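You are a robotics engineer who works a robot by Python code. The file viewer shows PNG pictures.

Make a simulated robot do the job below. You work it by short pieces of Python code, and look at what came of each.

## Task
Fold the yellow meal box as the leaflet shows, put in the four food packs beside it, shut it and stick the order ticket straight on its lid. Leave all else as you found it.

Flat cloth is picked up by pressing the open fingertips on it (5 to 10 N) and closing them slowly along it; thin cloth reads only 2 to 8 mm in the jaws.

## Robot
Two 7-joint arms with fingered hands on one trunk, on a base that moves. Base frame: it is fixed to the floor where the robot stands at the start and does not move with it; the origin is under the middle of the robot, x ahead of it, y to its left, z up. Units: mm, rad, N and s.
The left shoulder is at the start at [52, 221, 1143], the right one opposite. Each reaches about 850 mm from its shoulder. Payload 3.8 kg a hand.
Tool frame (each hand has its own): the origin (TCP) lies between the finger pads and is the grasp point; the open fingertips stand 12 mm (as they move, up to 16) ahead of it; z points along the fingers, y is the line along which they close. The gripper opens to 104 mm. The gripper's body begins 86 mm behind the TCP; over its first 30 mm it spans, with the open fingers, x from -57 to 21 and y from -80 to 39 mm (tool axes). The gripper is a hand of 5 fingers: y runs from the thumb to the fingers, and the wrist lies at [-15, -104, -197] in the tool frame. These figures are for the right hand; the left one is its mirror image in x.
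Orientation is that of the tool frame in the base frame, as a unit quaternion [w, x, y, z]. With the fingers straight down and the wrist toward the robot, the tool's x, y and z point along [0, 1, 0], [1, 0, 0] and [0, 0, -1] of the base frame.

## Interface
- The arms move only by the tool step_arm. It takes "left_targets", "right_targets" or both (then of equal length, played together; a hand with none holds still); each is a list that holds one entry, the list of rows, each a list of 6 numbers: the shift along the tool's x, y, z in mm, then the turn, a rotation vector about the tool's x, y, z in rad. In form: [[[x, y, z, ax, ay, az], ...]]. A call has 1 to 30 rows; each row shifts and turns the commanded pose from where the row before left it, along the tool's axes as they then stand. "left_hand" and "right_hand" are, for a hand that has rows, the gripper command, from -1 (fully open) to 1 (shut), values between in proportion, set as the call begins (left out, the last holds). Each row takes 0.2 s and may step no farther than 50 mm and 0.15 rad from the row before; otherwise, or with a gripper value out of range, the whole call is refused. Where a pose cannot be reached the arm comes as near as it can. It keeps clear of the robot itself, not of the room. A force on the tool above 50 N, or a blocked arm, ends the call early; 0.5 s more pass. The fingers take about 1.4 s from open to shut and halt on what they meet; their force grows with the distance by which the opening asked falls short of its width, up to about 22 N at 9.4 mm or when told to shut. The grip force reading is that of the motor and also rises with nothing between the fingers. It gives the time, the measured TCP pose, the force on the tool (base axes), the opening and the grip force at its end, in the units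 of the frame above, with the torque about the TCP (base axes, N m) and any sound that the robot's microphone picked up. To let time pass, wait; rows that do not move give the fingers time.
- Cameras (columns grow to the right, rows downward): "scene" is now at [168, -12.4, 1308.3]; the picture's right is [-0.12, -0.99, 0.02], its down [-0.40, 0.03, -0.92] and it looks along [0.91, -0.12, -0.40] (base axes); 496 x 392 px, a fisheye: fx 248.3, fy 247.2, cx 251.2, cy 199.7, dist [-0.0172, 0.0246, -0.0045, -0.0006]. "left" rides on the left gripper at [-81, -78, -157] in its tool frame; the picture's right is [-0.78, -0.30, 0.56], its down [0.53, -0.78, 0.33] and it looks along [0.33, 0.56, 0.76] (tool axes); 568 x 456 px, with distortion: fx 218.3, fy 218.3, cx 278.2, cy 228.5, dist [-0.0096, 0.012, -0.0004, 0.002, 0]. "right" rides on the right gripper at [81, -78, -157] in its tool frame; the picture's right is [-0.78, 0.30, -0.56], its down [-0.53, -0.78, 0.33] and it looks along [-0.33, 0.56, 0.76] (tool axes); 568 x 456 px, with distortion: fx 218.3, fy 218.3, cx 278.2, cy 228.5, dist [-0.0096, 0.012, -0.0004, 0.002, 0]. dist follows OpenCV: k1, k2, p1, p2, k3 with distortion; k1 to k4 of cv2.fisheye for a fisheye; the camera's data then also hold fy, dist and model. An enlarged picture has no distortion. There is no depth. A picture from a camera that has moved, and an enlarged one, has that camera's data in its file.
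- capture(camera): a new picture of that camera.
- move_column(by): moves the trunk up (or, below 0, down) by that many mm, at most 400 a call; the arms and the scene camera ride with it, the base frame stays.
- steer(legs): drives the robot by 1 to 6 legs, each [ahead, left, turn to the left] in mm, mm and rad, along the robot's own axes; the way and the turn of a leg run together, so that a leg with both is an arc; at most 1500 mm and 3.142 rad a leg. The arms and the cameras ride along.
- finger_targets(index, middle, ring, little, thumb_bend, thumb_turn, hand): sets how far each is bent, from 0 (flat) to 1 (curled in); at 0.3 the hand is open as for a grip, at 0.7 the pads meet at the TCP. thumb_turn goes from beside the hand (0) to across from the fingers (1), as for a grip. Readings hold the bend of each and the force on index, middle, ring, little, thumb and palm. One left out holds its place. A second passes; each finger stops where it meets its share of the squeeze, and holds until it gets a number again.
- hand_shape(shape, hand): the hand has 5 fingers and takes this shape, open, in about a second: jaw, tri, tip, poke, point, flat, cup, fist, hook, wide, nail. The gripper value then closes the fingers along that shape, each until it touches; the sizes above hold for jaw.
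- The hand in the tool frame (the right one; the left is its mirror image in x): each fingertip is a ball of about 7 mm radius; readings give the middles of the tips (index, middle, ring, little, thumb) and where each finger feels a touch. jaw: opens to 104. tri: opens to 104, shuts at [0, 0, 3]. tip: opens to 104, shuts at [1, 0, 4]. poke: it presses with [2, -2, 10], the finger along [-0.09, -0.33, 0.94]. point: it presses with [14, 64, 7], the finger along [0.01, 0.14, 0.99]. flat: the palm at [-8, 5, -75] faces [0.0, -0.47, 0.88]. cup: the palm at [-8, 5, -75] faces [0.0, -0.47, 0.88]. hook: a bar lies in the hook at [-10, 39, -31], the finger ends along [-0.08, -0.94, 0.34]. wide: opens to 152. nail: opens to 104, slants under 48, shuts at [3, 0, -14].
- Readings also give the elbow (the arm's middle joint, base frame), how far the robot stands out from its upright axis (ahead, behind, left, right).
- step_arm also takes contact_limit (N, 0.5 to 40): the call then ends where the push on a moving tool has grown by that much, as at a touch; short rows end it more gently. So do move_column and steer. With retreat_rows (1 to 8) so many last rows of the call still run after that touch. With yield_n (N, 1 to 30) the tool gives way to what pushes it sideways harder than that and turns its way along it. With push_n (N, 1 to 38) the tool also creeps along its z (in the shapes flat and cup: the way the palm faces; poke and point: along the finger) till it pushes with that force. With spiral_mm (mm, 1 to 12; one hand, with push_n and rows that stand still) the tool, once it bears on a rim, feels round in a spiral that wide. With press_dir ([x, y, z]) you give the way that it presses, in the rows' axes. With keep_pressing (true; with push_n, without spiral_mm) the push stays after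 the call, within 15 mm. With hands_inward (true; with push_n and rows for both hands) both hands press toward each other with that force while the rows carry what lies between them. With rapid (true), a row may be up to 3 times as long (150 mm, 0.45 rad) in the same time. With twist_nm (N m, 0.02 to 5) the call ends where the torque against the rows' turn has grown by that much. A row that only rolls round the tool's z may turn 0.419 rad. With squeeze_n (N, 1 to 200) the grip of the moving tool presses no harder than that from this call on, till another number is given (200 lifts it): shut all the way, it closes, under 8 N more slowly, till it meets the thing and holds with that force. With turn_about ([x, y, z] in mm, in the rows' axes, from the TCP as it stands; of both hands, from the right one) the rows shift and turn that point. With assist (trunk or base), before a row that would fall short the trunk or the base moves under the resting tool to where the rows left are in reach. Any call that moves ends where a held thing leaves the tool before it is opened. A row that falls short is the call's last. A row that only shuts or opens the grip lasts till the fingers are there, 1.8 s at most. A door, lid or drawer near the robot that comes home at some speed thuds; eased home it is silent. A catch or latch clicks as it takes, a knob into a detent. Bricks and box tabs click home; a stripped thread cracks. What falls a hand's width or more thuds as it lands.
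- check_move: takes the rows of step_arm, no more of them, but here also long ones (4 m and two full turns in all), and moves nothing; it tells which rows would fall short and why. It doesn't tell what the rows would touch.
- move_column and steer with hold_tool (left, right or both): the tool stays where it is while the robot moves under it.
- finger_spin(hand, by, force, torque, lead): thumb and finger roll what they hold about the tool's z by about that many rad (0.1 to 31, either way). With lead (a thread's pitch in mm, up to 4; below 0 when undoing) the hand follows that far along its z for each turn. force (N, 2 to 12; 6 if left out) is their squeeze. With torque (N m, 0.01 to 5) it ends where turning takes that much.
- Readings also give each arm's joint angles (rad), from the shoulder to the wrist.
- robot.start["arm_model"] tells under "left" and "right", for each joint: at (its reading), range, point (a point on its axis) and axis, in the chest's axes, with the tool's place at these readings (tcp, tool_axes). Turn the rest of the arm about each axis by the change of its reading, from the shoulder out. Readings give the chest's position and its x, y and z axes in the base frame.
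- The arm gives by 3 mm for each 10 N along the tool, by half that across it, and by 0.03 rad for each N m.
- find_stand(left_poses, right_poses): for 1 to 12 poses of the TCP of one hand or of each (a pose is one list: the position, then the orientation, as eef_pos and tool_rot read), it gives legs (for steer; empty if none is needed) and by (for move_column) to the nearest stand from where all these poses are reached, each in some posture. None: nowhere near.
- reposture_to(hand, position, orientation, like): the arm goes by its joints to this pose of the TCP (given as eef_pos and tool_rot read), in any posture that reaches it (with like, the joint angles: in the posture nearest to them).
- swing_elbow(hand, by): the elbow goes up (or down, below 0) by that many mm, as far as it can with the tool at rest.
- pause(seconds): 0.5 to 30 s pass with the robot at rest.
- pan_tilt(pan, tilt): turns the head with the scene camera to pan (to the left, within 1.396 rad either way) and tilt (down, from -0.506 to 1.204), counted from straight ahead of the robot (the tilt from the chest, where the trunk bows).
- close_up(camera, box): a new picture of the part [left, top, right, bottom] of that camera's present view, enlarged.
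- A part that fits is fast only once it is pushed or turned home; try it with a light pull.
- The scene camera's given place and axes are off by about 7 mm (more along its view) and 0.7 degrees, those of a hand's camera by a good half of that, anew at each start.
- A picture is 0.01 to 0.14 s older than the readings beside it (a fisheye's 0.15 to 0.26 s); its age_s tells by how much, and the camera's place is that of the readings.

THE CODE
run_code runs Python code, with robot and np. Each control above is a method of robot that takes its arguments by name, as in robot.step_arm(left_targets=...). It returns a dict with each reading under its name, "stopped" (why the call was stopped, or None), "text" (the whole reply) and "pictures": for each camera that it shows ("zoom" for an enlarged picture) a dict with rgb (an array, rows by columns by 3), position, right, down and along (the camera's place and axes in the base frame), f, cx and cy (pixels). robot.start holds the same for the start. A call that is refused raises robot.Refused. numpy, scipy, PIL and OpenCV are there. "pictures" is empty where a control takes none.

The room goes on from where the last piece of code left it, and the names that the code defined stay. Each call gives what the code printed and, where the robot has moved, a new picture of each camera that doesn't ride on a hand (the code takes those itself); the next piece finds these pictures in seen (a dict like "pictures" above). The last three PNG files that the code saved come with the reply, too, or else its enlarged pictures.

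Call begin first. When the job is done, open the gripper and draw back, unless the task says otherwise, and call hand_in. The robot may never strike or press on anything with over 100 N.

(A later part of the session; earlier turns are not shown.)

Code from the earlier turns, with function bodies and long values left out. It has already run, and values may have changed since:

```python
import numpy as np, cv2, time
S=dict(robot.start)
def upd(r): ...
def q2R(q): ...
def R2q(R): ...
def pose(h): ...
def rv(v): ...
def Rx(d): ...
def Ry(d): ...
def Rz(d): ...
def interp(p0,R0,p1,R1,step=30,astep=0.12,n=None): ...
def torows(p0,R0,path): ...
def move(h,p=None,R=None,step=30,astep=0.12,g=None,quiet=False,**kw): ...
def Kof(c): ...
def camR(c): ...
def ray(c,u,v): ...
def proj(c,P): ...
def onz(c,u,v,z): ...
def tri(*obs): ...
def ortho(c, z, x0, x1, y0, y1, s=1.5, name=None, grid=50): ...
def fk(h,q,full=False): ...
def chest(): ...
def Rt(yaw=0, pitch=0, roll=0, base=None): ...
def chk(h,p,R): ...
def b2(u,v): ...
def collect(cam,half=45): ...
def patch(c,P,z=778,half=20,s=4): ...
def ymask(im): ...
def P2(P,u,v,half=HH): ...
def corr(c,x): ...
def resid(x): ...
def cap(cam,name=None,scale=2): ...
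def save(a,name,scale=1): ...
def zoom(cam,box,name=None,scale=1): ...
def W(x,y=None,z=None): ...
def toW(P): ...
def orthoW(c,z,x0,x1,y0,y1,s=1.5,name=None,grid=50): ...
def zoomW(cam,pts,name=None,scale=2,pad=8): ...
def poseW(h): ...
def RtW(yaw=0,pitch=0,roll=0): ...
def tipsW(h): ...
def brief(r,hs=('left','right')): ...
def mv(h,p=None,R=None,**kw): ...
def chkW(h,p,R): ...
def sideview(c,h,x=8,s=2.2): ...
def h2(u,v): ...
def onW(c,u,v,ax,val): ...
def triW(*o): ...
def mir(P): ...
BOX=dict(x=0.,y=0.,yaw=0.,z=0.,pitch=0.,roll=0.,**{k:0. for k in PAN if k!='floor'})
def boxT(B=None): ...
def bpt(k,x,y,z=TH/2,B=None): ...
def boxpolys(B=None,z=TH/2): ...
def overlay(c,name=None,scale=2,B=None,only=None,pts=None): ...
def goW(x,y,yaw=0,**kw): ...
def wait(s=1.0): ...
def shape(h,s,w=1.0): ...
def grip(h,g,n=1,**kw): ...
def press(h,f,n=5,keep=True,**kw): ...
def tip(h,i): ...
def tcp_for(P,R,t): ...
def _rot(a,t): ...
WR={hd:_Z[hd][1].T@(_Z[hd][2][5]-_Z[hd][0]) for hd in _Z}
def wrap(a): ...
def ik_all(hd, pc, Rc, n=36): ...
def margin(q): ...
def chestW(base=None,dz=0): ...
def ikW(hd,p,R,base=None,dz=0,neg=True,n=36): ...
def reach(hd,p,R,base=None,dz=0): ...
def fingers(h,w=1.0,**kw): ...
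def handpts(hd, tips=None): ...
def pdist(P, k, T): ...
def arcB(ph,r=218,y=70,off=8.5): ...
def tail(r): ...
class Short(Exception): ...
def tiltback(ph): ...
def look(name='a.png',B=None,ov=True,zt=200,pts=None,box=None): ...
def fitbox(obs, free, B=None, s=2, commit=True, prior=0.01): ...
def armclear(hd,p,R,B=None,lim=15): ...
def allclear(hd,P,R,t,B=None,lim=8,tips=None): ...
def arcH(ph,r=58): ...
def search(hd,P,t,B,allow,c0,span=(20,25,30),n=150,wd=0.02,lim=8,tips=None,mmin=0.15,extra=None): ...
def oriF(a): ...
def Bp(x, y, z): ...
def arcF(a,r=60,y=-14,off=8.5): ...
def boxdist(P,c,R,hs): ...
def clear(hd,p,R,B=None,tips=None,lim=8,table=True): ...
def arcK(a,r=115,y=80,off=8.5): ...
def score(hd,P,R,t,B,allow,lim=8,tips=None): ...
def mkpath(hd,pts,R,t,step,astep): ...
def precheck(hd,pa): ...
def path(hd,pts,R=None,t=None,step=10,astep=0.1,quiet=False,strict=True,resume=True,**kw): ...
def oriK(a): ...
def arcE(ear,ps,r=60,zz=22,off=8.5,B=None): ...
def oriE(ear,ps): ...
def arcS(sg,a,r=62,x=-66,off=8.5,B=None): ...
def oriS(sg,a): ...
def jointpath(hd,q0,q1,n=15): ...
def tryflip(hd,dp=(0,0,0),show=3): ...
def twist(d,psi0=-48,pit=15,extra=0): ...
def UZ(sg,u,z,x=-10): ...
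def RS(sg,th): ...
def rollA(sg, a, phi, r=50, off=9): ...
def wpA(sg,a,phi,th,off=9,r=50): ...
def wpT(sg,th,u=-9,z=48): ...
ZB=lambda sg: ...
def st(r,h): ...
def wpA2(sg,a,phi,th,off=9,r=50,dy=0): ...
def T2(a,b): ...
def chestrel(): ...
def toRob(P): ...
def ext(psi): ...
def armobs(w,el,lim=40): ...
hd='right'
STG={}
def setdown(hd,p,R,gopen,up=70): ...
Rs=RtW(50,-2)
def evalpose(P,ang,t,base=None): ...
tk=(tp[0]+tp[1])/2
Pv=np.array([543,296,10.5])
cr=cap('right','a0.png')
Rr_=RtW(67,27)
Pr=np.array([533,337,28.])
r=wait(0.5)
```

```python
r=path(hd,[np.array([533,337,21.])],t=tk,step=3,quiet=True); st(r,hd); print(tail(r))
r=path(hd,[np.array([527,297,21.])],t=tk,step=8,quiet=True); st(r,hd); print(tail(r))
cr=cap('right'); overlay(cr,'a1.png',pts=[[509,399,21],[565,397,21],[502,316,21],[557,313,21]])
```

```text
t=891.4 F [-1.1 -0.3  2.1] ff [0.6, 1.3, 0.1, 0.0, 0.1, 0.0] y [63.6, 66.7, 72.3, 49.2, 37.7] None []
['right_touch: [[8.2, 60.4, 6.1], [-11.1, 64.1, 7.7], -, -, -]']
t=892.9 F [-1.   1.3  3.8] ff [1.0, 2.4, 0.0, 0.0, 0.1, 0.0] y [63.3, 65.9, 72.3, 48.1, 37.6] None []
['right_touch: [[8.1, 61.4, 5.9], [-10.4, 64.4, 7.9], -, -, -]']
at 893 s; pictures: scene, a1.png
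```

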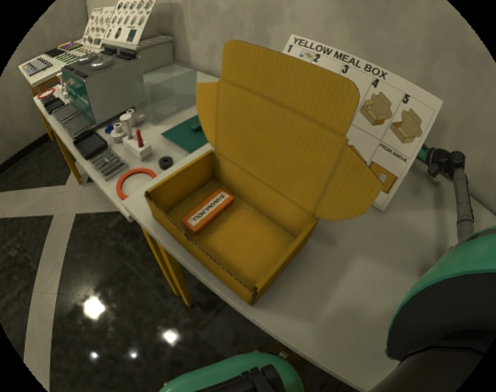

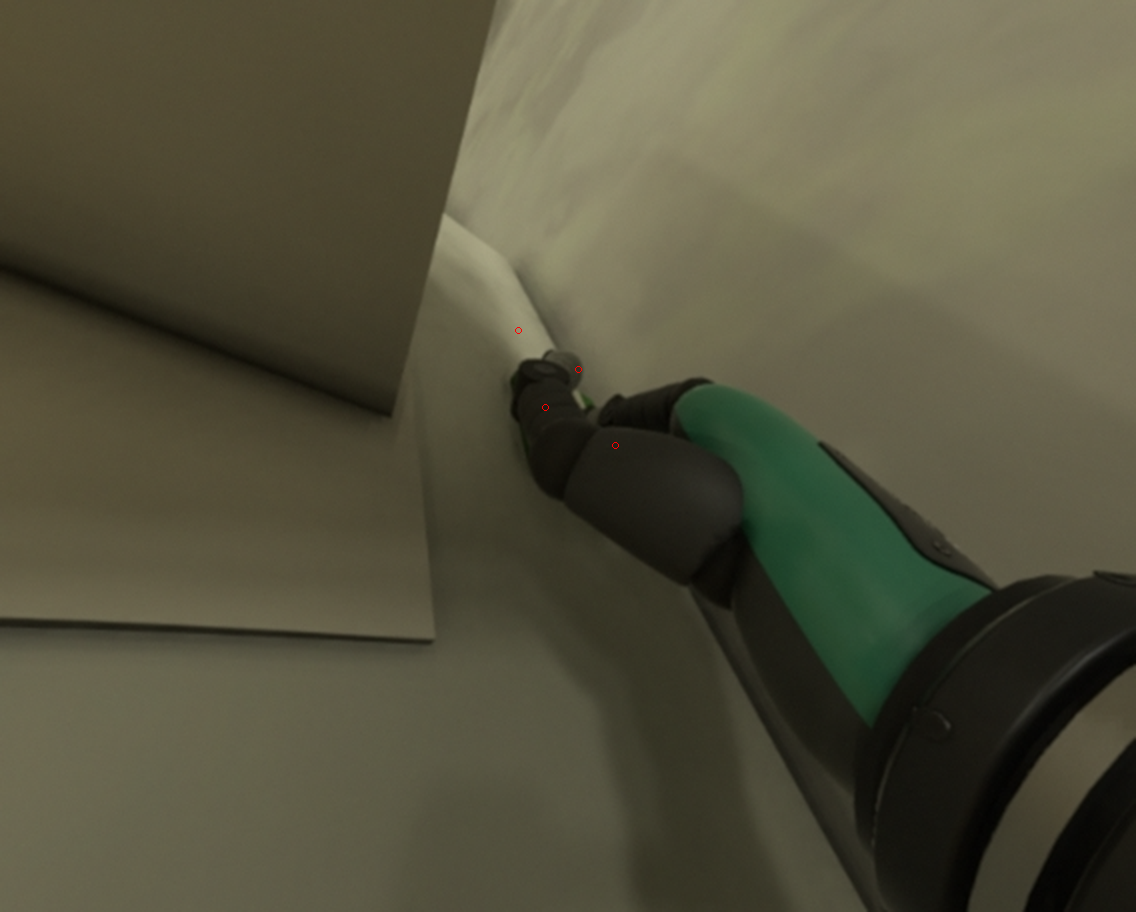

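```python
r=path(hd,[np.array([488,185,21.]),np.array([458,120,21.]),np.array([425,40,21.]),np.array([410,-10,21.])],t=tk,step=12,quiet=True); st(r,hd)
p,R=poseW(hd); path(hd,[p+[0,0,20],p+[10,20,110]],step=15,quiet=True)
shape(hd,'jaw',2.0)
r=upd(robot.move_column(by=60)); 
path(hd,[(np.array([410,10,110.]),RtW(5,5))],step=20,astep=0.14,quiet=True)
print(S['right_fingertips'])
cr=cap('right','a0.png')
```

```text
t=899.2 F [0.8 1.1 2.8] ff [0.0, 2.9, 0.1, 0.0, 0.1, 0.0] y [67.5, 68.4, 72.3, 46.7, 37.2] None []
right jaw [[6.2, 57.4, 3.1], [-11.2, 59.0, 3.5], [-27.1, 59.3, 0.6], [-42.7, 56.3, -18.6], [0.2, -58.8, 1.2]]
[[6.2, 57.4, 3.1], [-11.2, 59.0, 3.5], [-27.1, 59.3, 0.6], [-42.7, 56.3, -18.6], [0.2, -58.8, 1.2]]
at 910 s; pictures: scene, a0.png
```

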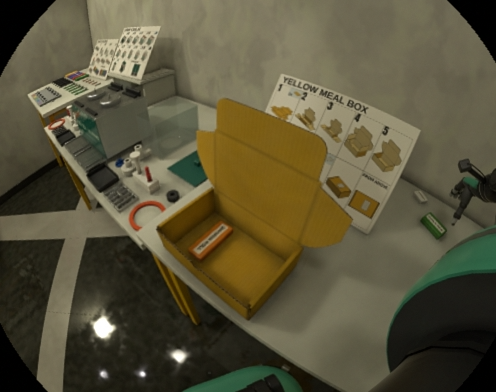

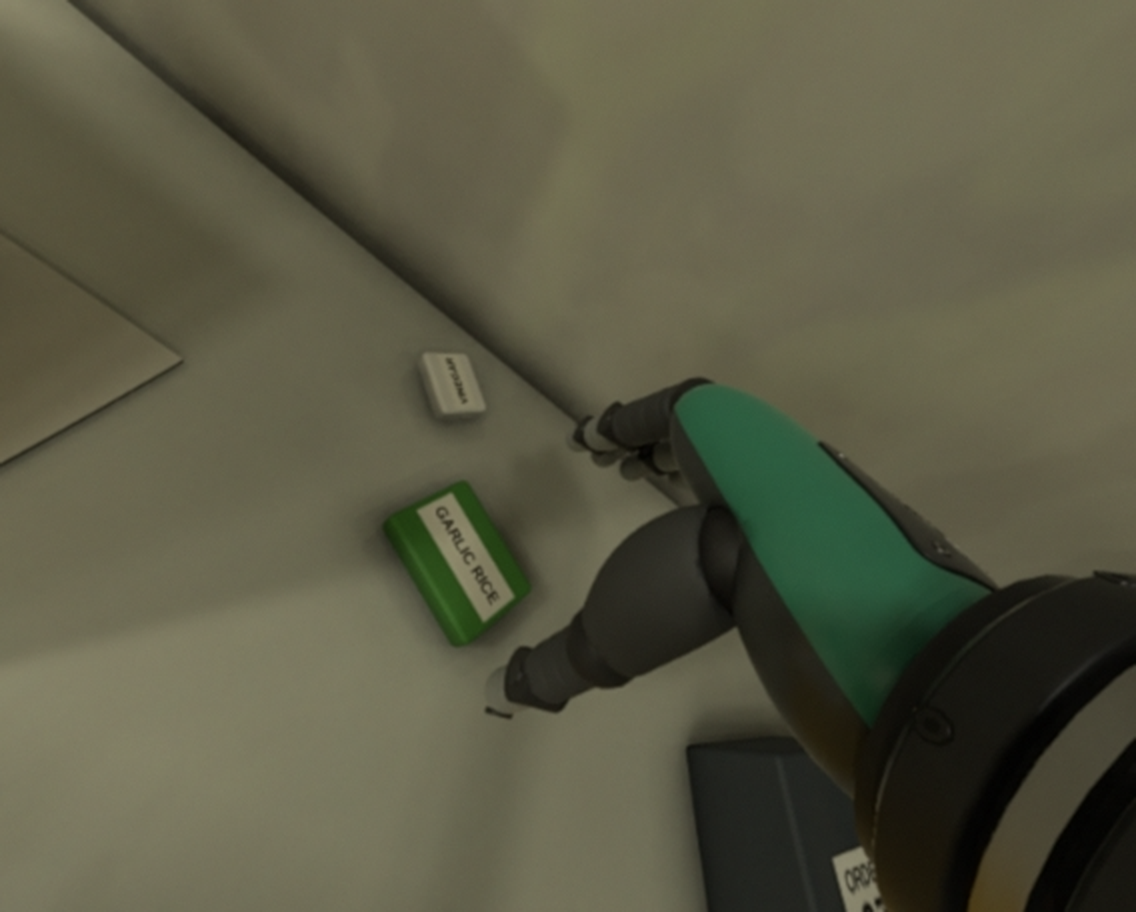

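```python
def quad(c,P,h):
    Q=np.array([onW(c,*h2(u,v),2,h) for u,v in P]); e=(Q[1]-Q[0]+Q[2]-Q[3])/2; f=(Q[3]-Q[0]+Q[2]-Q[1])/2
    print('centre',Q.mean(0).round(1),'e',np.linalg.norm(e).round(1),np.degrees(np.arctan2(e[1],e[0])).round(1),'f',np.linalg.norm(f).round(1),np.degrees(np.arctan2(f[1],f[0])).round(1)); return Q.mean(0),np.degrees(np.arctan2(e[1],e[0]))
cri,ari=quad(cr,((483,622),(417,510),(450,491),(516,599)),21.5)
cvi,avi=quad(cr,((443,416),(423,351),(467,352),(487,410)),15.5)
```

```text
centre [426.1  18.5  21.5] e 76.2 63.2 f 25.5 -27.5
centre [534.5  86.   15.5] e 51.3 47.6 f 36.5 -38.6
at 910 s; pictures: none, as the robot has not moved
```

```python
def pick(hd,cen,yaw,width,zt=15,dx=4,sq=8,pitch=-2,show=None):
    Rg=RtW(yaw,pitch); sx=1 if hd=='right' else -1; pg=np.array([cen[0],cen[1],zt])+Rg@np.array([sx*dx,0,0])
    g=1-2*(width+22)/104
    path(hd,[(pg+[0,0,42],Rg)],step=20,astep=0.14,g=g,quiet=True)
    if show: overlay(cap(hd),show,pts=list(tipsW(hd))+[cen])
    r=path(hd,[pg],step=8,contact_limit=5,quiet=True)
    if r['stopped']: raise Short('touch on the way down')
    r=grip(hd,1,3,squeeze_n=sq); r=wait(0.5); st(r,hd)
    path(hd,[pg+[0,0,25]],step=6,quiet=True); r=wait(0.5); print('w',S[hd+'_width'],'F',S[hd+'_mean force'])
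    return pg,Rg
for yaw in (-40,50): R=RtW(yaw); print(reach(hd,np.array([533,85,15.]),R),clear(hd,np.array([533,85,15.]),R,lim=15,table=False))
pick(hd,cri,ari-90,56,show='a1.png')
cr=cap('right','a0.png')
```

```text
D=578 wrist=[443. 141. 212.] m=0.89 q=[ 1.1   0.49  1.28  0.95 -1.09 -1.11  0.56] el=[117. 186. 201.] {'wallB/f0p': 13}
D=613 wrist=[477.  -5. 212.] m=0.49 q=[ 0.32  1.26  0.18  0.53  1.65 -1.03 -0.95] el=[151.  -8. 260.] {'wallB/f3d': -7}
t=918.4 F [-0.3  0.1  0.4] ff [4.5, 2.7, 1.1, 0.1, 7.8, 0.1] y [31.6, 33.6, 31.8, 28.3, -35.9] None []
w 51.7 F [0.31, -0.12, -1.0]
at 920 s; pictures: scene, a1.png, a0.png
```

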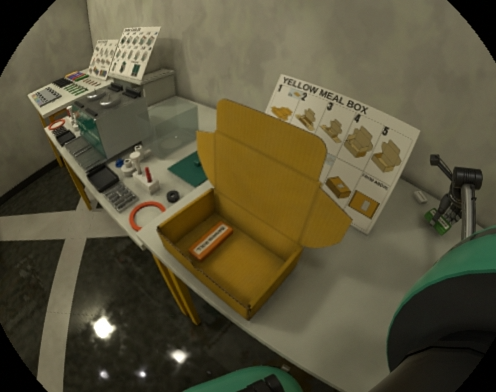

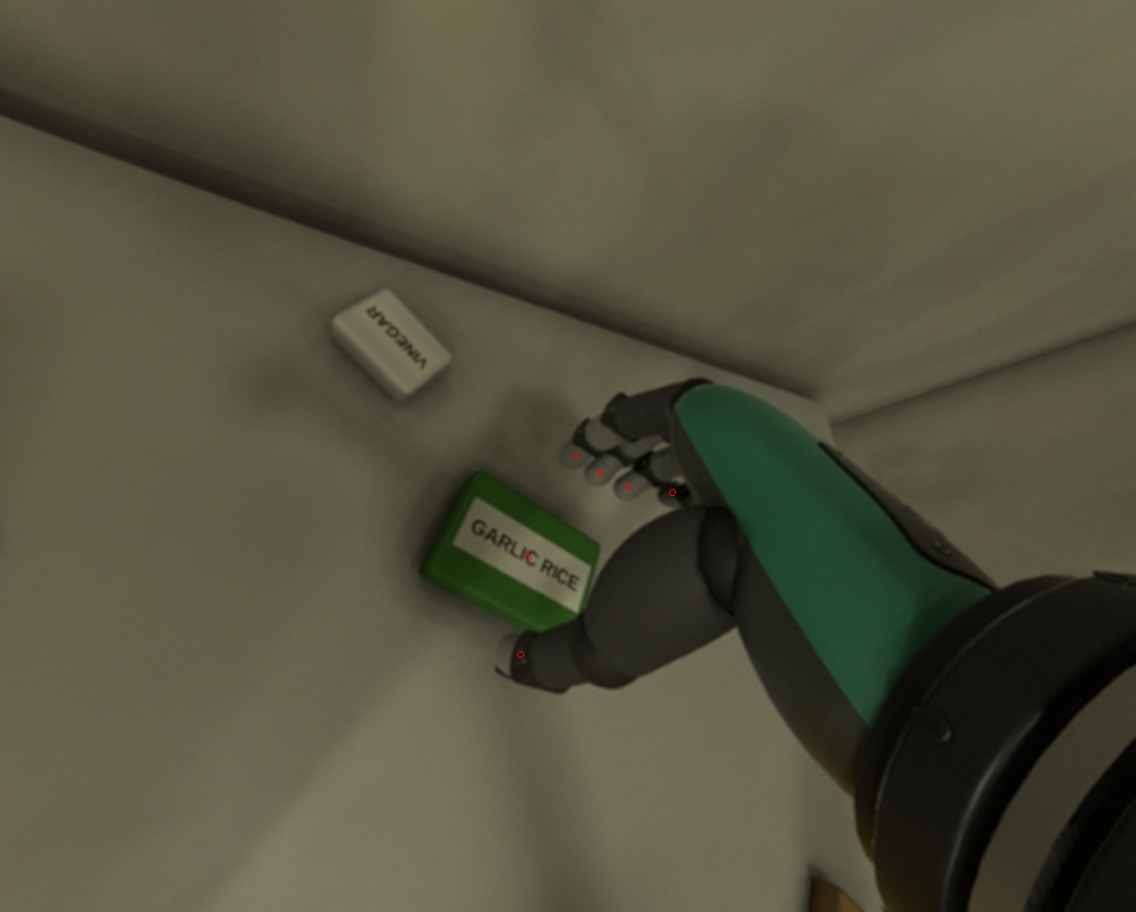

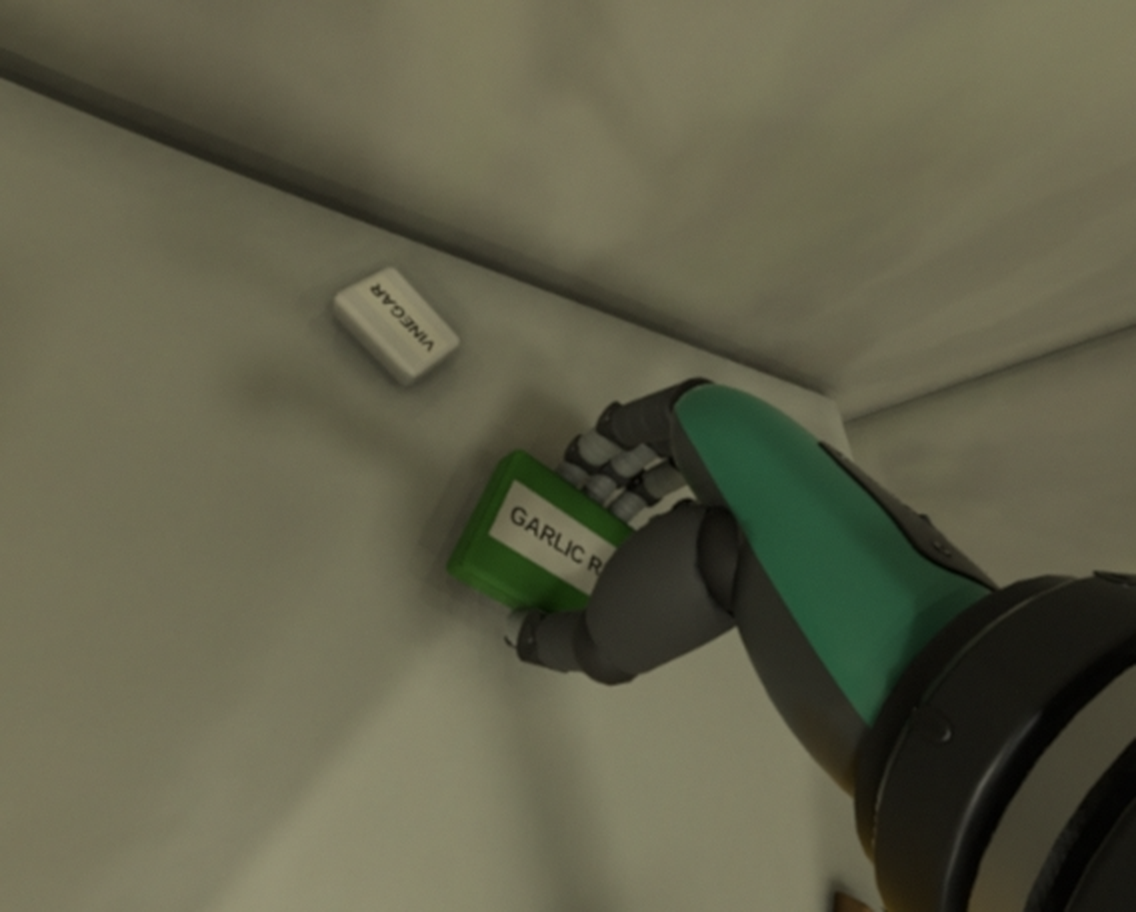

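```python
cvi,avi=quad(cr,((413,372),(340,296),(391,266),(461,341)),15.5)
ps=np.array([215,-45,15.])
path(hd,[(np.array([330,-15,50.]),RtW(15,-2)),(ps+[0,0,30],Rs)],step=25,astep=0.12,quiet=True)
STG['rice']=setdown(hd,ps,Rs,-0.4)
path(hd,[(np.array([400,20,90.]),RtW(10,0)),(np.array([500,70,70.]),RtW(-25,0))],step=25,astep=0.14,g=-0.1)
el=toW(S['right_elbow']); w=poseW(hd)[0]+poseW(hd)[1]@WR[hd]; print(el.round(),w.round(),armobs(w,el,80))
cr=cap('right','a0.png')
```

```text
centre [535.6  85.9  15.5] e 46.2 49.2 f 33.0 -41.0
t=925.7 stopped=stopped in row 5 (right hand): the force on the tool changed by as much as was asked; the commanded pose now lies on the row's line, as far along as the tool got ['right_touch: [[5.9, 26.6, 3.9], [-9.7, 27.3, 3.5], [-26.9, 26.6, 0.5], -, [0.4, -31.0, 2.5]]', "stopped in row 5 (right hand): the force on the tool changed by as much as was asked; the commanded pose now lies on the row's line, as far along as the tool got"]
 right pW=[214.4 -44.7  14.5] z=[-0.03 -0.03 -1.  ] y=[ 0.65  0.76 -0.04] F=[-1.2  0.4  0.1] w=51.8 ff=[4.5, 2.7, 1.2, 0.0, 8.3, 0.0]
  pt [214.4 -44.7  14.5] q [-0.524, 0.086, 1.473, 2.059, 1.213, -1.525, -0.787]
t=932.1 stopped=None []
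 right pW=[500.9  70.7  68.8] z=[-0. -0. -1.] y=[ 0.91 -0.42 -0.  ] F=[ 0.6  0.3 -0.4] w=57.2 ff=[0.1, 0.0, 0.1, 0.1, 0.0, 0.0]
  pt [500.9  70.7  68.8] q [0.028, 0.965, 0.724, 1.346, 0.319, -1.468, 0.878]
[110. -31. 191.] [401. 101. 266.] {'leaflet/arm': 54}
at 932 s; pictures: scene, a0.png
```

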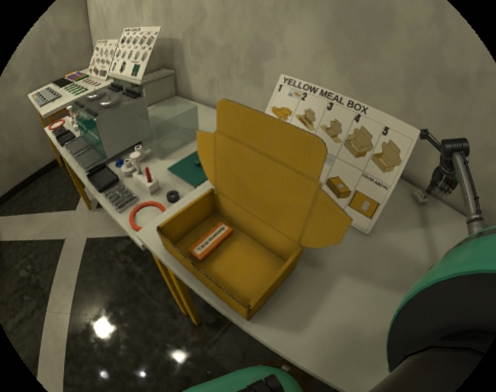

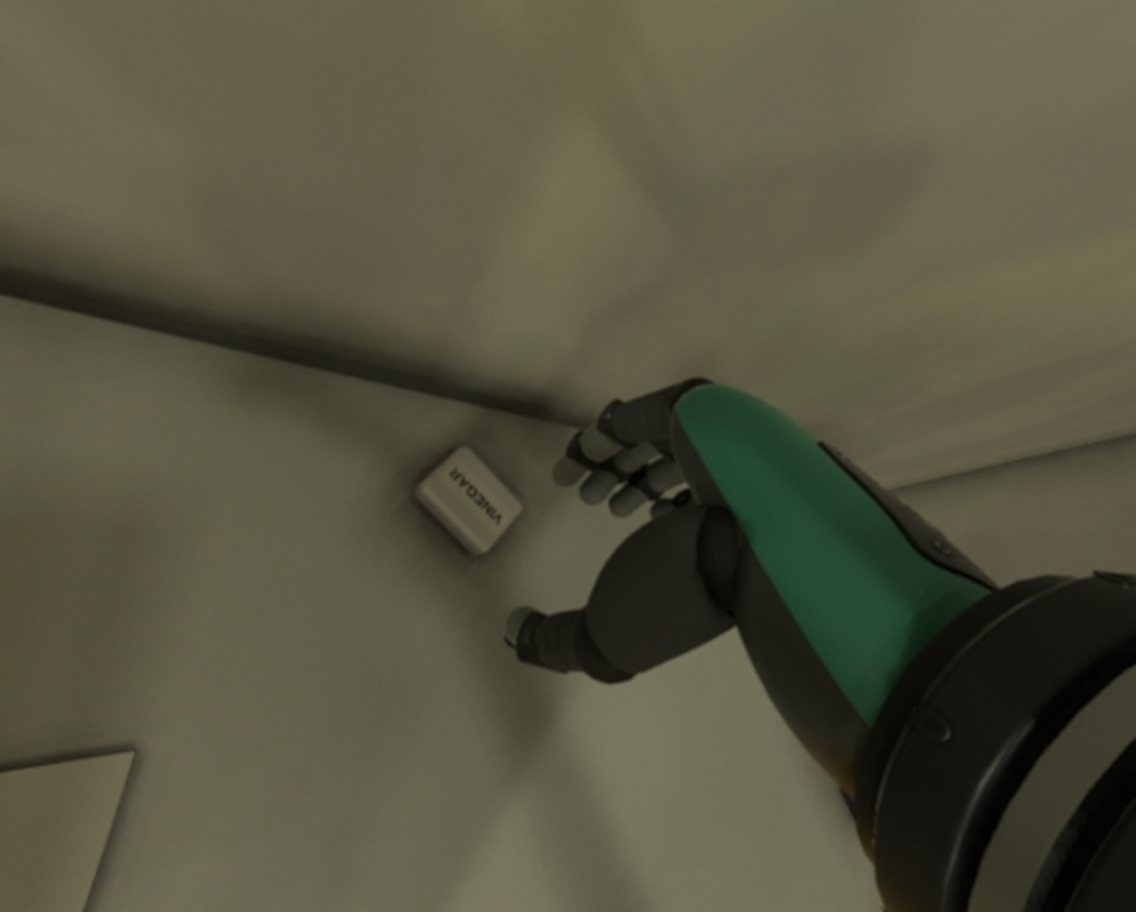

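```python
cvi,avi=quad(cr,((485,544),(425,481),(465,444),(525,509)),15.5)
pick(hd,cvi,-37,35,zt=14,dx=3,sq=6,show='a1.png')
cr=cap('right','a0.png')
```

```text
centre [535.3  85.2  15.5] e 47.1 48.5 f 32.1 -44.7
t=937.7 F [-0.   0.9 -0.1] ff [3.5, 1.5, 1.6, 0.0, 6.7, 0.0] y [23.6, 21.7, 19.9, 18.0, -26.3] None []
w 31.7 F [-0.26, 0.16, -0.65]
at 940 s; pictures: scene, a1.png, a0.png
```

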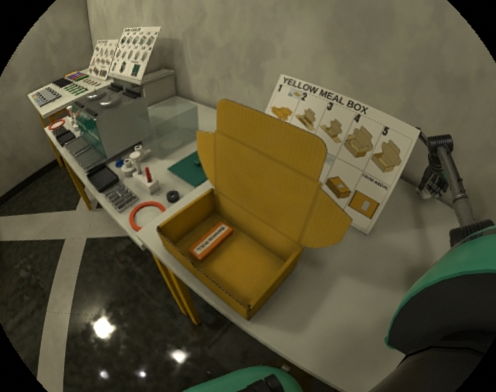

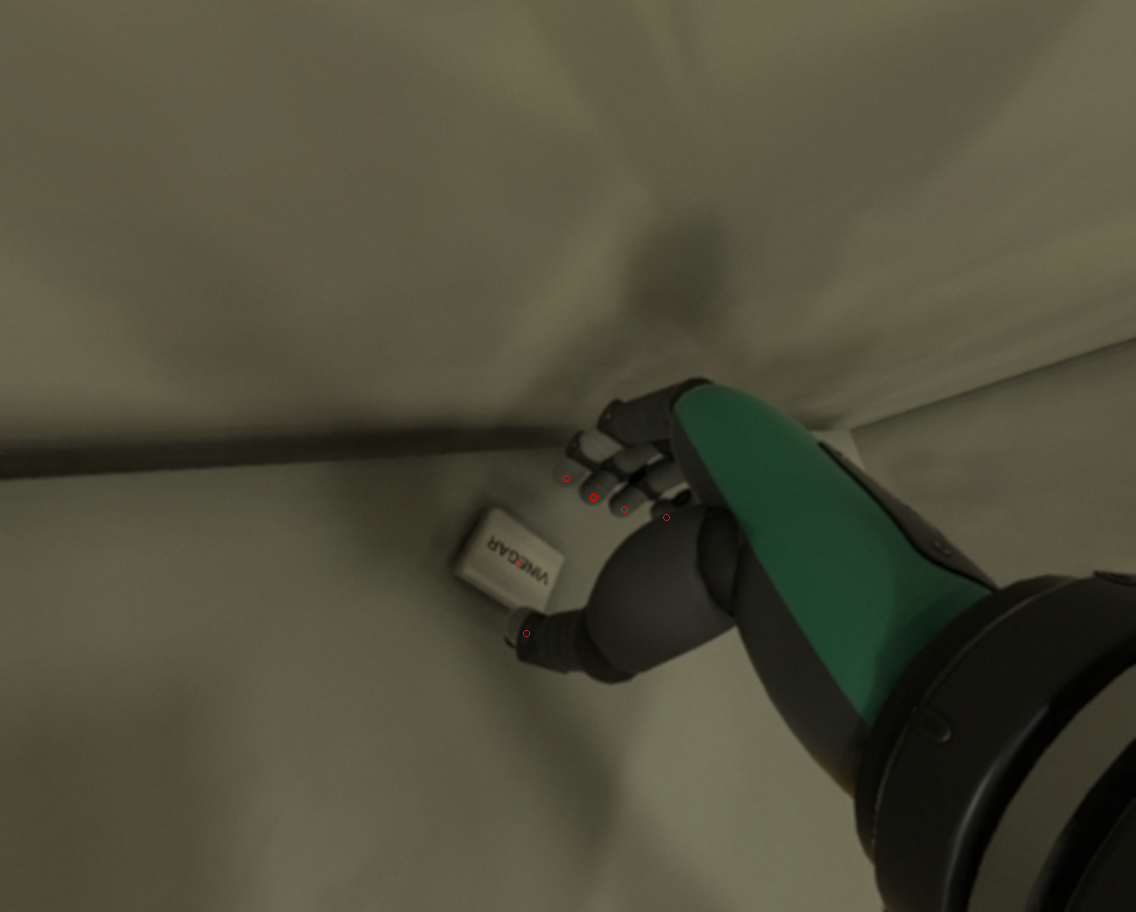

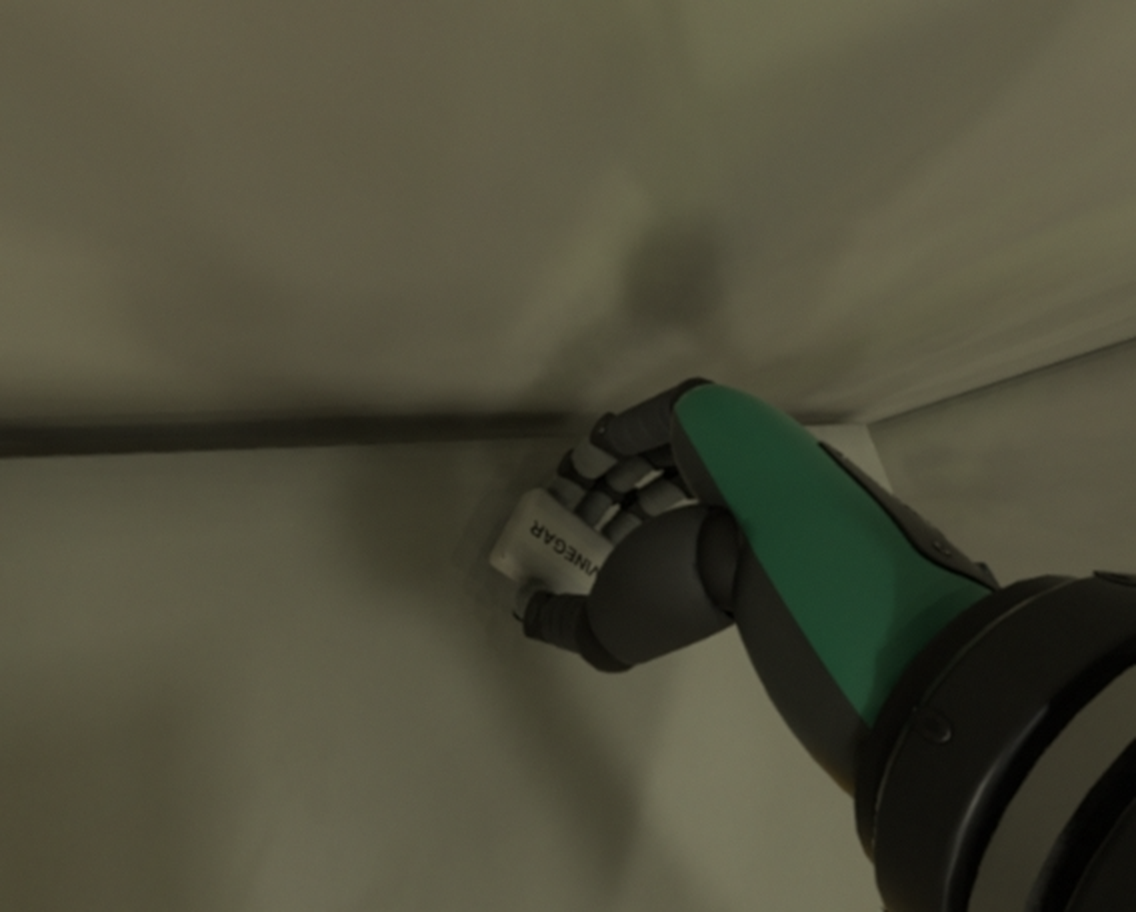

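```python
ps=np.array([285,-115,14.])
path(hd,[(np.array([470,30,55.]),RtW(-10,-2)),(ps+[0,0,35],Rs)],step=25,astep=0.12,quiet=True)
STG['vin']=setdown(hd,ps,Rs,0.0,up=110)
for P,ang in (([330,-260,210],(-5,0,0)),([300,-330,200],(15,5,0)),([330,-200,200],(-30,0,0))):
    P=np.array(P,float); R=RtW(*ang); print(reach(hd,P,R),clear(hd,P,R,lim=40),(P+R@np.array([81,-78,-157])).round())
```

```text
t=945.2 stopped=stopped in row 4 (right hand): the force on the tool changed by as much as was asked; the commanded pose now lies on the row's line, as far along as the tool got ['right_touch: [[6.3, 18.1, 3.9], [-10.3, 16.6, 5.8], [-27.2, 15.0, 1.6], -, [-0.5, -21.1, 2.2]]', "stopped in row 4 (right hand): the force on the tool changed by as much as was asked; the commanded pose now lies on the row's line, as far along as the tool got"]
 right pW=[ 285.3 -115.2   14.4] z=[-0.02 -0.03 -1.  ] y=[ 0.64  0.77 -0.04] F=[ 0.6 -0.3  0.3] w=31.0 ff=[3.6, 1.5, 1.3, 0.0, 6.5, 0.1]
  pt [ 285.3 -115.2   14.4] q [-0.611, 0.347, 1.51, 1.648, 1.333, -1.466, -0.939]
D=490 wrist=[ 225. -266.  407.] m=0.60 q=[ 2.31  1.01  1.16  1.52 -1.22 -1.4  -1.47] el=[165.  58. 422.] {} [ 259. -173.  367.]
D=549 wrist=[ 187. -376.  387.] m=0.31 q=[-0.75  0.68  2.25  1.17  1.08 -1.68 -0.79] el=[ -16. -171.  228.] {} [ 191. -275.  350.]
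D=427 wrist=[ 232. -161.  397.] m=0.69 q=[ 1.96  0.72  1.38  1.82 -1.21 -1.2  -1.02] el=[162. 161. 391.] {} [303. -91. 357.]
at 949 s; pictures: scene
```

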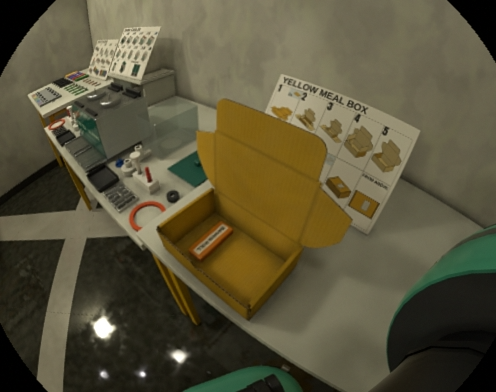

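```python
path(hd,[(np.array([330,-20,170.]),RtW(25,20))],step=25,astep=0.14,quiet=True)
r=upd(robot.move_column(by=30))
print('left rel',toRob(poseW('left')[0]))
goW(-420,150,42,hold_tool='right')
path(hd,[(np.array([150,-50,190.]),RtW(35,20))],step=25,astep=0.14,quiet=True)
goW(-520,200,18,hold_tool='right')
print(poseW('left')[0].round())
upd(robot.pan_tilt(pan=-0.2,tilt=0.8))
```

```text
left rel [380. 286. 238.]
base [-414.6  163. ] 41.8 None []
base [-506.3  218.6] 17.8 None []
[-232.  609.  240.]
at 964 s; pictures: scene
```

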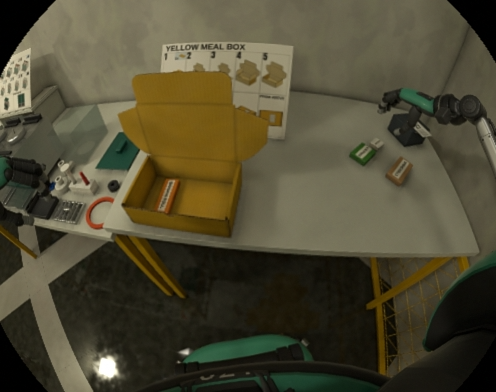

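```python
fingers(hd,0.5,index=0.58,middle=0.58,ring=0.58,little=0.45,thumb_bend=0.5)
Rk=Rz(BOX['yaw'])@RtW(90,8)
pts=[(np.array([0,0,170.]),RtW(70,15)),(np.array([-55,170,135.]),Rk),(Bp(-12,-118,115),Rk),Bp(-2,-118,95),Bp(-2,-118,50)]
pa=mkpath(hd,pts,None,np.zeros(3),20,0.14); print([clear(hd,a,b,lim=10) for a,b in pa if clear(hd,a,b,lim=10)])
path(hd,pts,step=20,astep=0.14)
p,R=poseW(hd)
r=path(hd,[p+[0,-18,0],(p+[6,-255,0],Rz(1)@R)],step=12,quiet=True); st(r,hd)
p,R=poseW(hd); path(hd,[p+[0,10,2],p+[-5,10,75],p+[-30,-60,100]],step=20,quiet=True)
BOX.update(x=-22,y=195,yaw=0)
c=look('a0.png',ov=False)
```

```text
right [0.56, 0.57, 0.57, 0.47, 0.51, 1.0] [[5.9, 23.4, 3.7], [-10.6, 24.4, 3.4], [-26.4, 24.6, 0.6], [-41.5, 39.2, -12.2], [-0.4, -34.8, 3.1]]
[]
t=972.9 stopped=None []
 right pW=[-33.2 318.2  50.2] z=[ 0.    0.14 -0.99] y=[0.02 0.99 0.14] F=[ 0.4 -0.2  0.4] w=43.3 ff=[0.1, 0.0, 0.0, 0.1, 0.0, 0.0]
  pt [-33.2 318.2  50.2] q [0.649, 0.593, -0.637, 1.812, 1.203, -1.175, -0.579]
t=977.7 F [-0.5  0.7  0.2] ff [0.1, 0.2, 0.2, 0.0, 0.0, 0.1] y [23.4, 24.4, 24.7, 42.6, -34.8] None []
at 980 s; pictures: scene, a0.png
```

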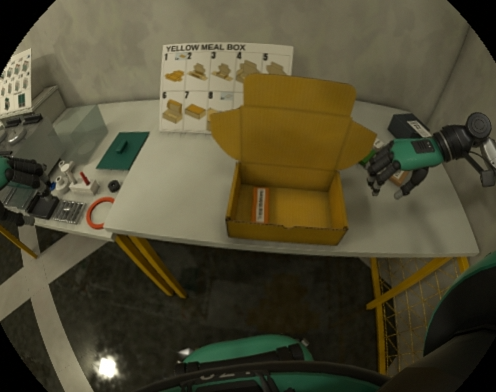

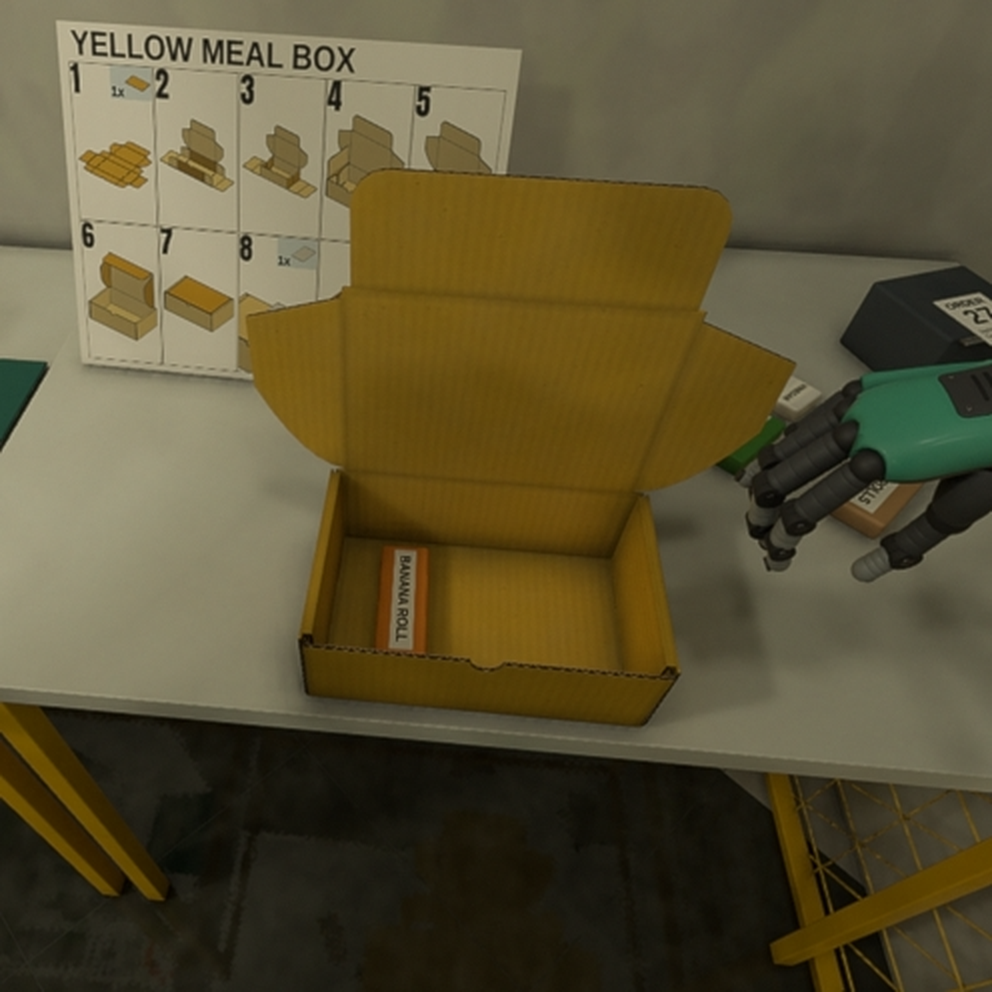

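```python
def fitopen(c,fl,fr,bl,br,ll,lr,dl,dr,free=('x','y','yaw','lid')):
    obs=[(c,'front',-156,120,*fl),(c,'front',-156,-120,*fr),(c,'floor',-78.5,123.5,*bl,0),(c,'floor',-78.5,-123.5,*br,0),(c,'lid',311,111,*ll),(c,'lid',311,-111,*lr),(c,'dustL',281,181,*dl),(c,'dustR',281,-181,*dr)]
    return fitbox(obs,list(free))
fitopen(c,(306,645),(673,677),(307,695),(644,726),(343,287),(705,312),(246,313),(795,363))
shape(hd,'jaw',0)
path(hd,[np.array([-40,-70,150.]),(np.array([110,-130,120.]),RtW(50,5))],step=25,astep=0.14,quiet=True)
goW(-390,115,10,hold_tool='right')
upd(robot.pan_tilt(pan=-0.15,tilt=0.9))
c=look('a0.png')
print({k:(v[0].round(1)) for k,v in STG.items()})
```

```text
{'x': -28.9, 'y': 197.6, 'yaw': 0.9, 'lid': -2.6} res [1.1 0.4 0.7 2.  1.7 1.3 1.7 1.1]
right jaw [[5.5, 54.2, 4.3], [-10.8, 56.4, 4.1], [-27.7, 56.5, 1.6], [-41.7, 54.2, -16.7], [0.0, -55.4, 3.0]]
base [-404.3  112.5] 10.2 None []
{'spring': array([ 163.5, -164. ,   14.8]), 'rice': array([214.5, -44.6,  14.2]), 'vin': array([ 285.3, -115.2,   14.2])}
at 989 s; pictures: scene, a0.png
```

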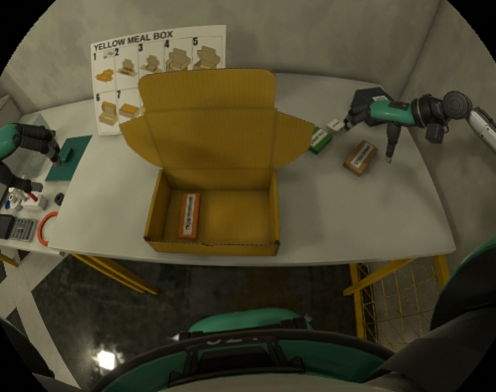

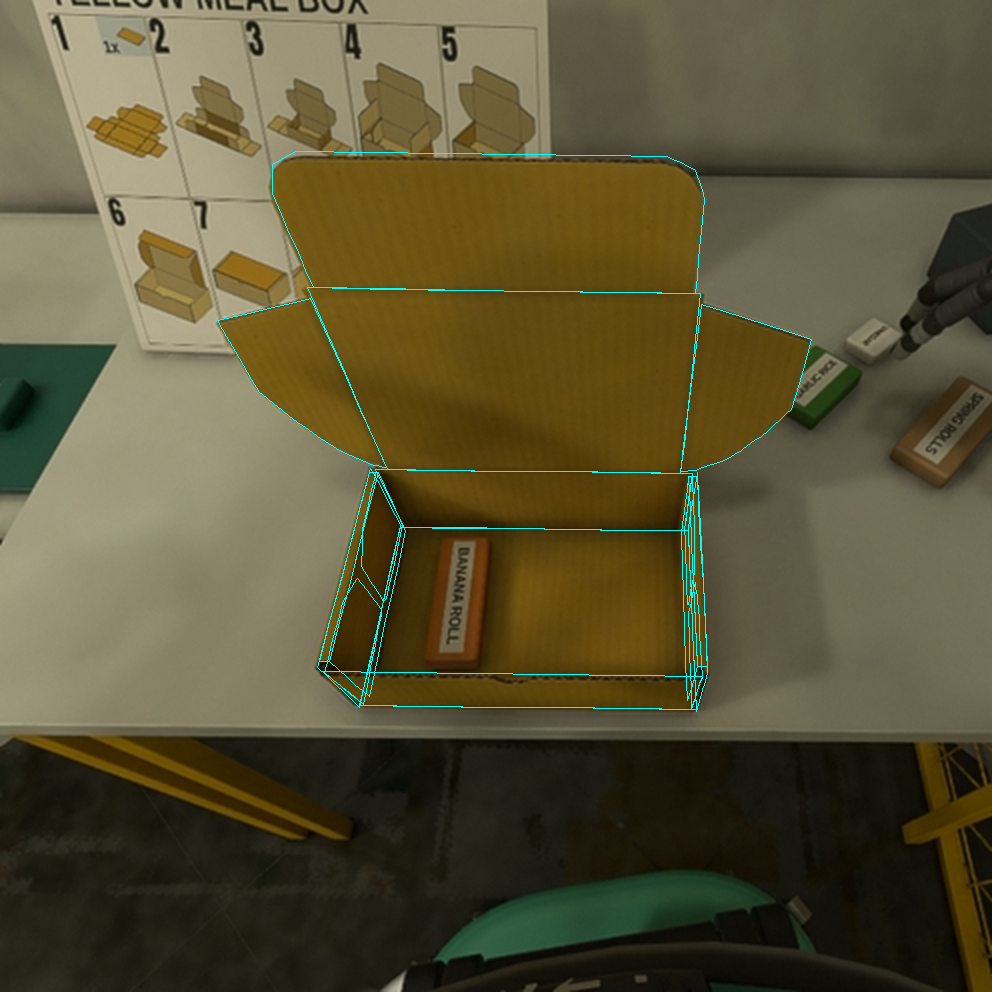

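```python
def toB(P): return (np.linalg.inv(boxT()['floor'])@np.r_[P,1])[:3]
print('banana',[toB(onW(c,*h2(u,v),2,22)).round() for u,v in ((442,537),(491,539),(479,662),(426,659))])
def repick(name,width,dx=0,sq=8):
    p,R=STG[name]; p=p+R@np.array([dx,0,0]); p[2]=max(p[2],14.2)
    path(hd,[(p+[0,0,45],R)],step=20,astep=0.14,g=1-2*(width+22)/104,quiet=True)
    r=path(hd,[p],step=8,contact_limit=5,quiet=True)
    if r['stopped']: raise Short('touch on the way down')
    r=grip(hd,1,3,squeeze_n=sq); r=wait(0.5); st(r,hd)
    path(hd,[p+[0,0,20]],step=6,quiet=True); path(hd,[p+[0,0,60]],step=15,quiet=True); r=wait(0.5); print('w',S[hd+'_width'],'F',S[hd+'_mean force'])
def carry(xb,yb):
    Rp=Rz(BOX['yaw'])@RtW(90,-2)
    pts=[(np.array([60,-110,120.]),RtW(72,-2)),(np.array([-45,-15,125.]),Rp),(Bp(min(xb,-18),-100,122),Rp),Bp(min(xb,-5),yb,118),Bp(xb,yb,108)]
    pa=mkpath(hd,pts,None,np.zeros(3),20,0.14); print([clear(hd,a,b,lim=6) for a,b in pa if clear(hd,a,b,lim=6)])
    path(hd,pts,step=20,astep=0.14,quiet=True); return Rp
repick('spring',53)
Rp=carry(1,-8)
c=look('a0.png')
```

```text
banana [array([56., 79., 22.]), array([55., 39., 22.]), array([-52.,  36.,  22.]), array([-50.,  75.,  22.])]
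t=995.2 F [ 0.4  0.8 -0.3] ff [4.5, 2.5, 1.2, 0.0, 7.8, 0.0] y [31.0, 31.1, 30.8, 27.1, -33.7] None []
w 48.8 F [0.5, 0.06, -0.85]
[]
at 1004 s; pictures: scene, a0.png
```

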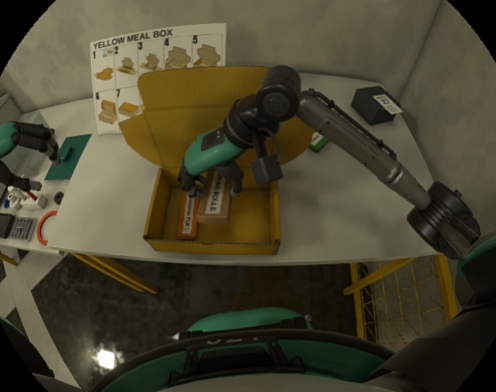

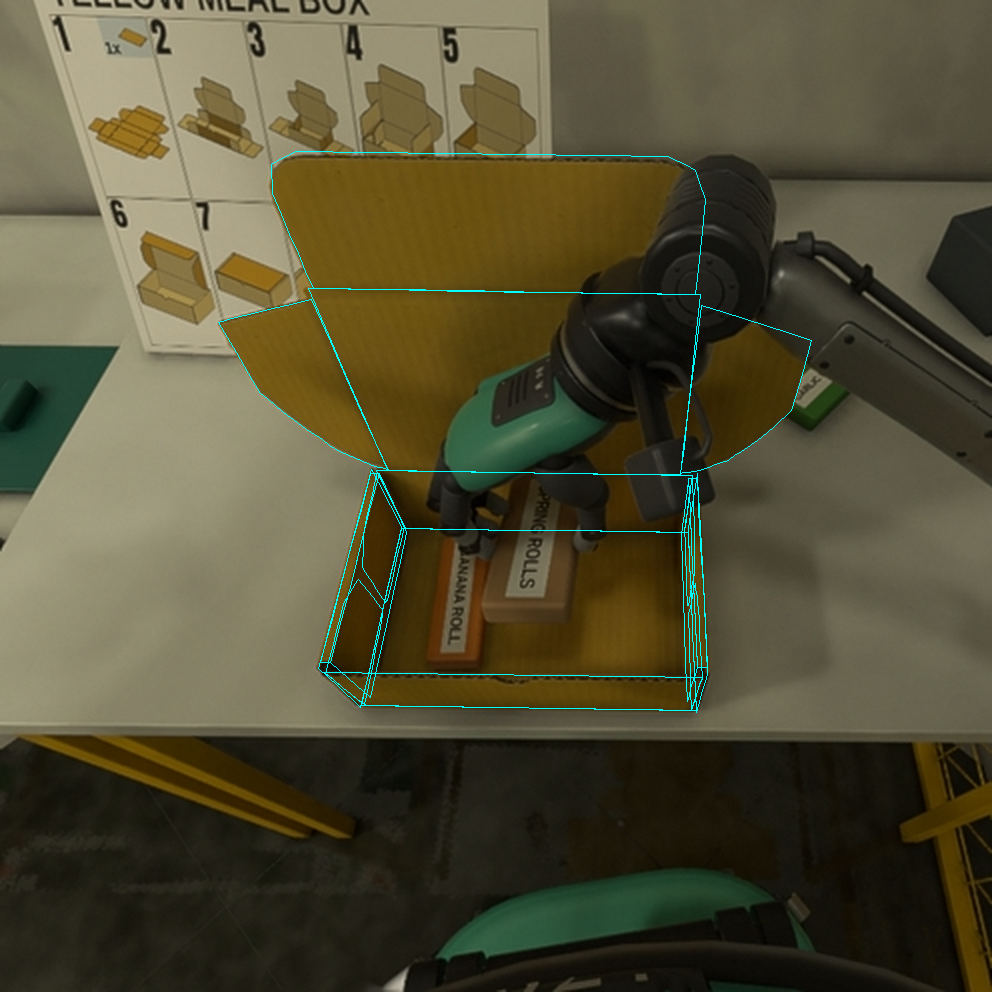

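```python
bx=[Bp(-70,-50,90),Bp(75,-50,125),Bp(75,30,125),Bp(-70,30,90)]
z1=zoomW('right',bx,'a1.png'); z2=zoomW('scene',bx,'a0.png'); print(S['right_touch'])
```

```text
[[6.5, 26.5, 4.1], [-10.0, 25.7, 3.7], [-30.1, 25.0, 8.1], None, [0.1, -29.3, 2.7]]
at 1004 s; pictures: a1.png, a0.png
```

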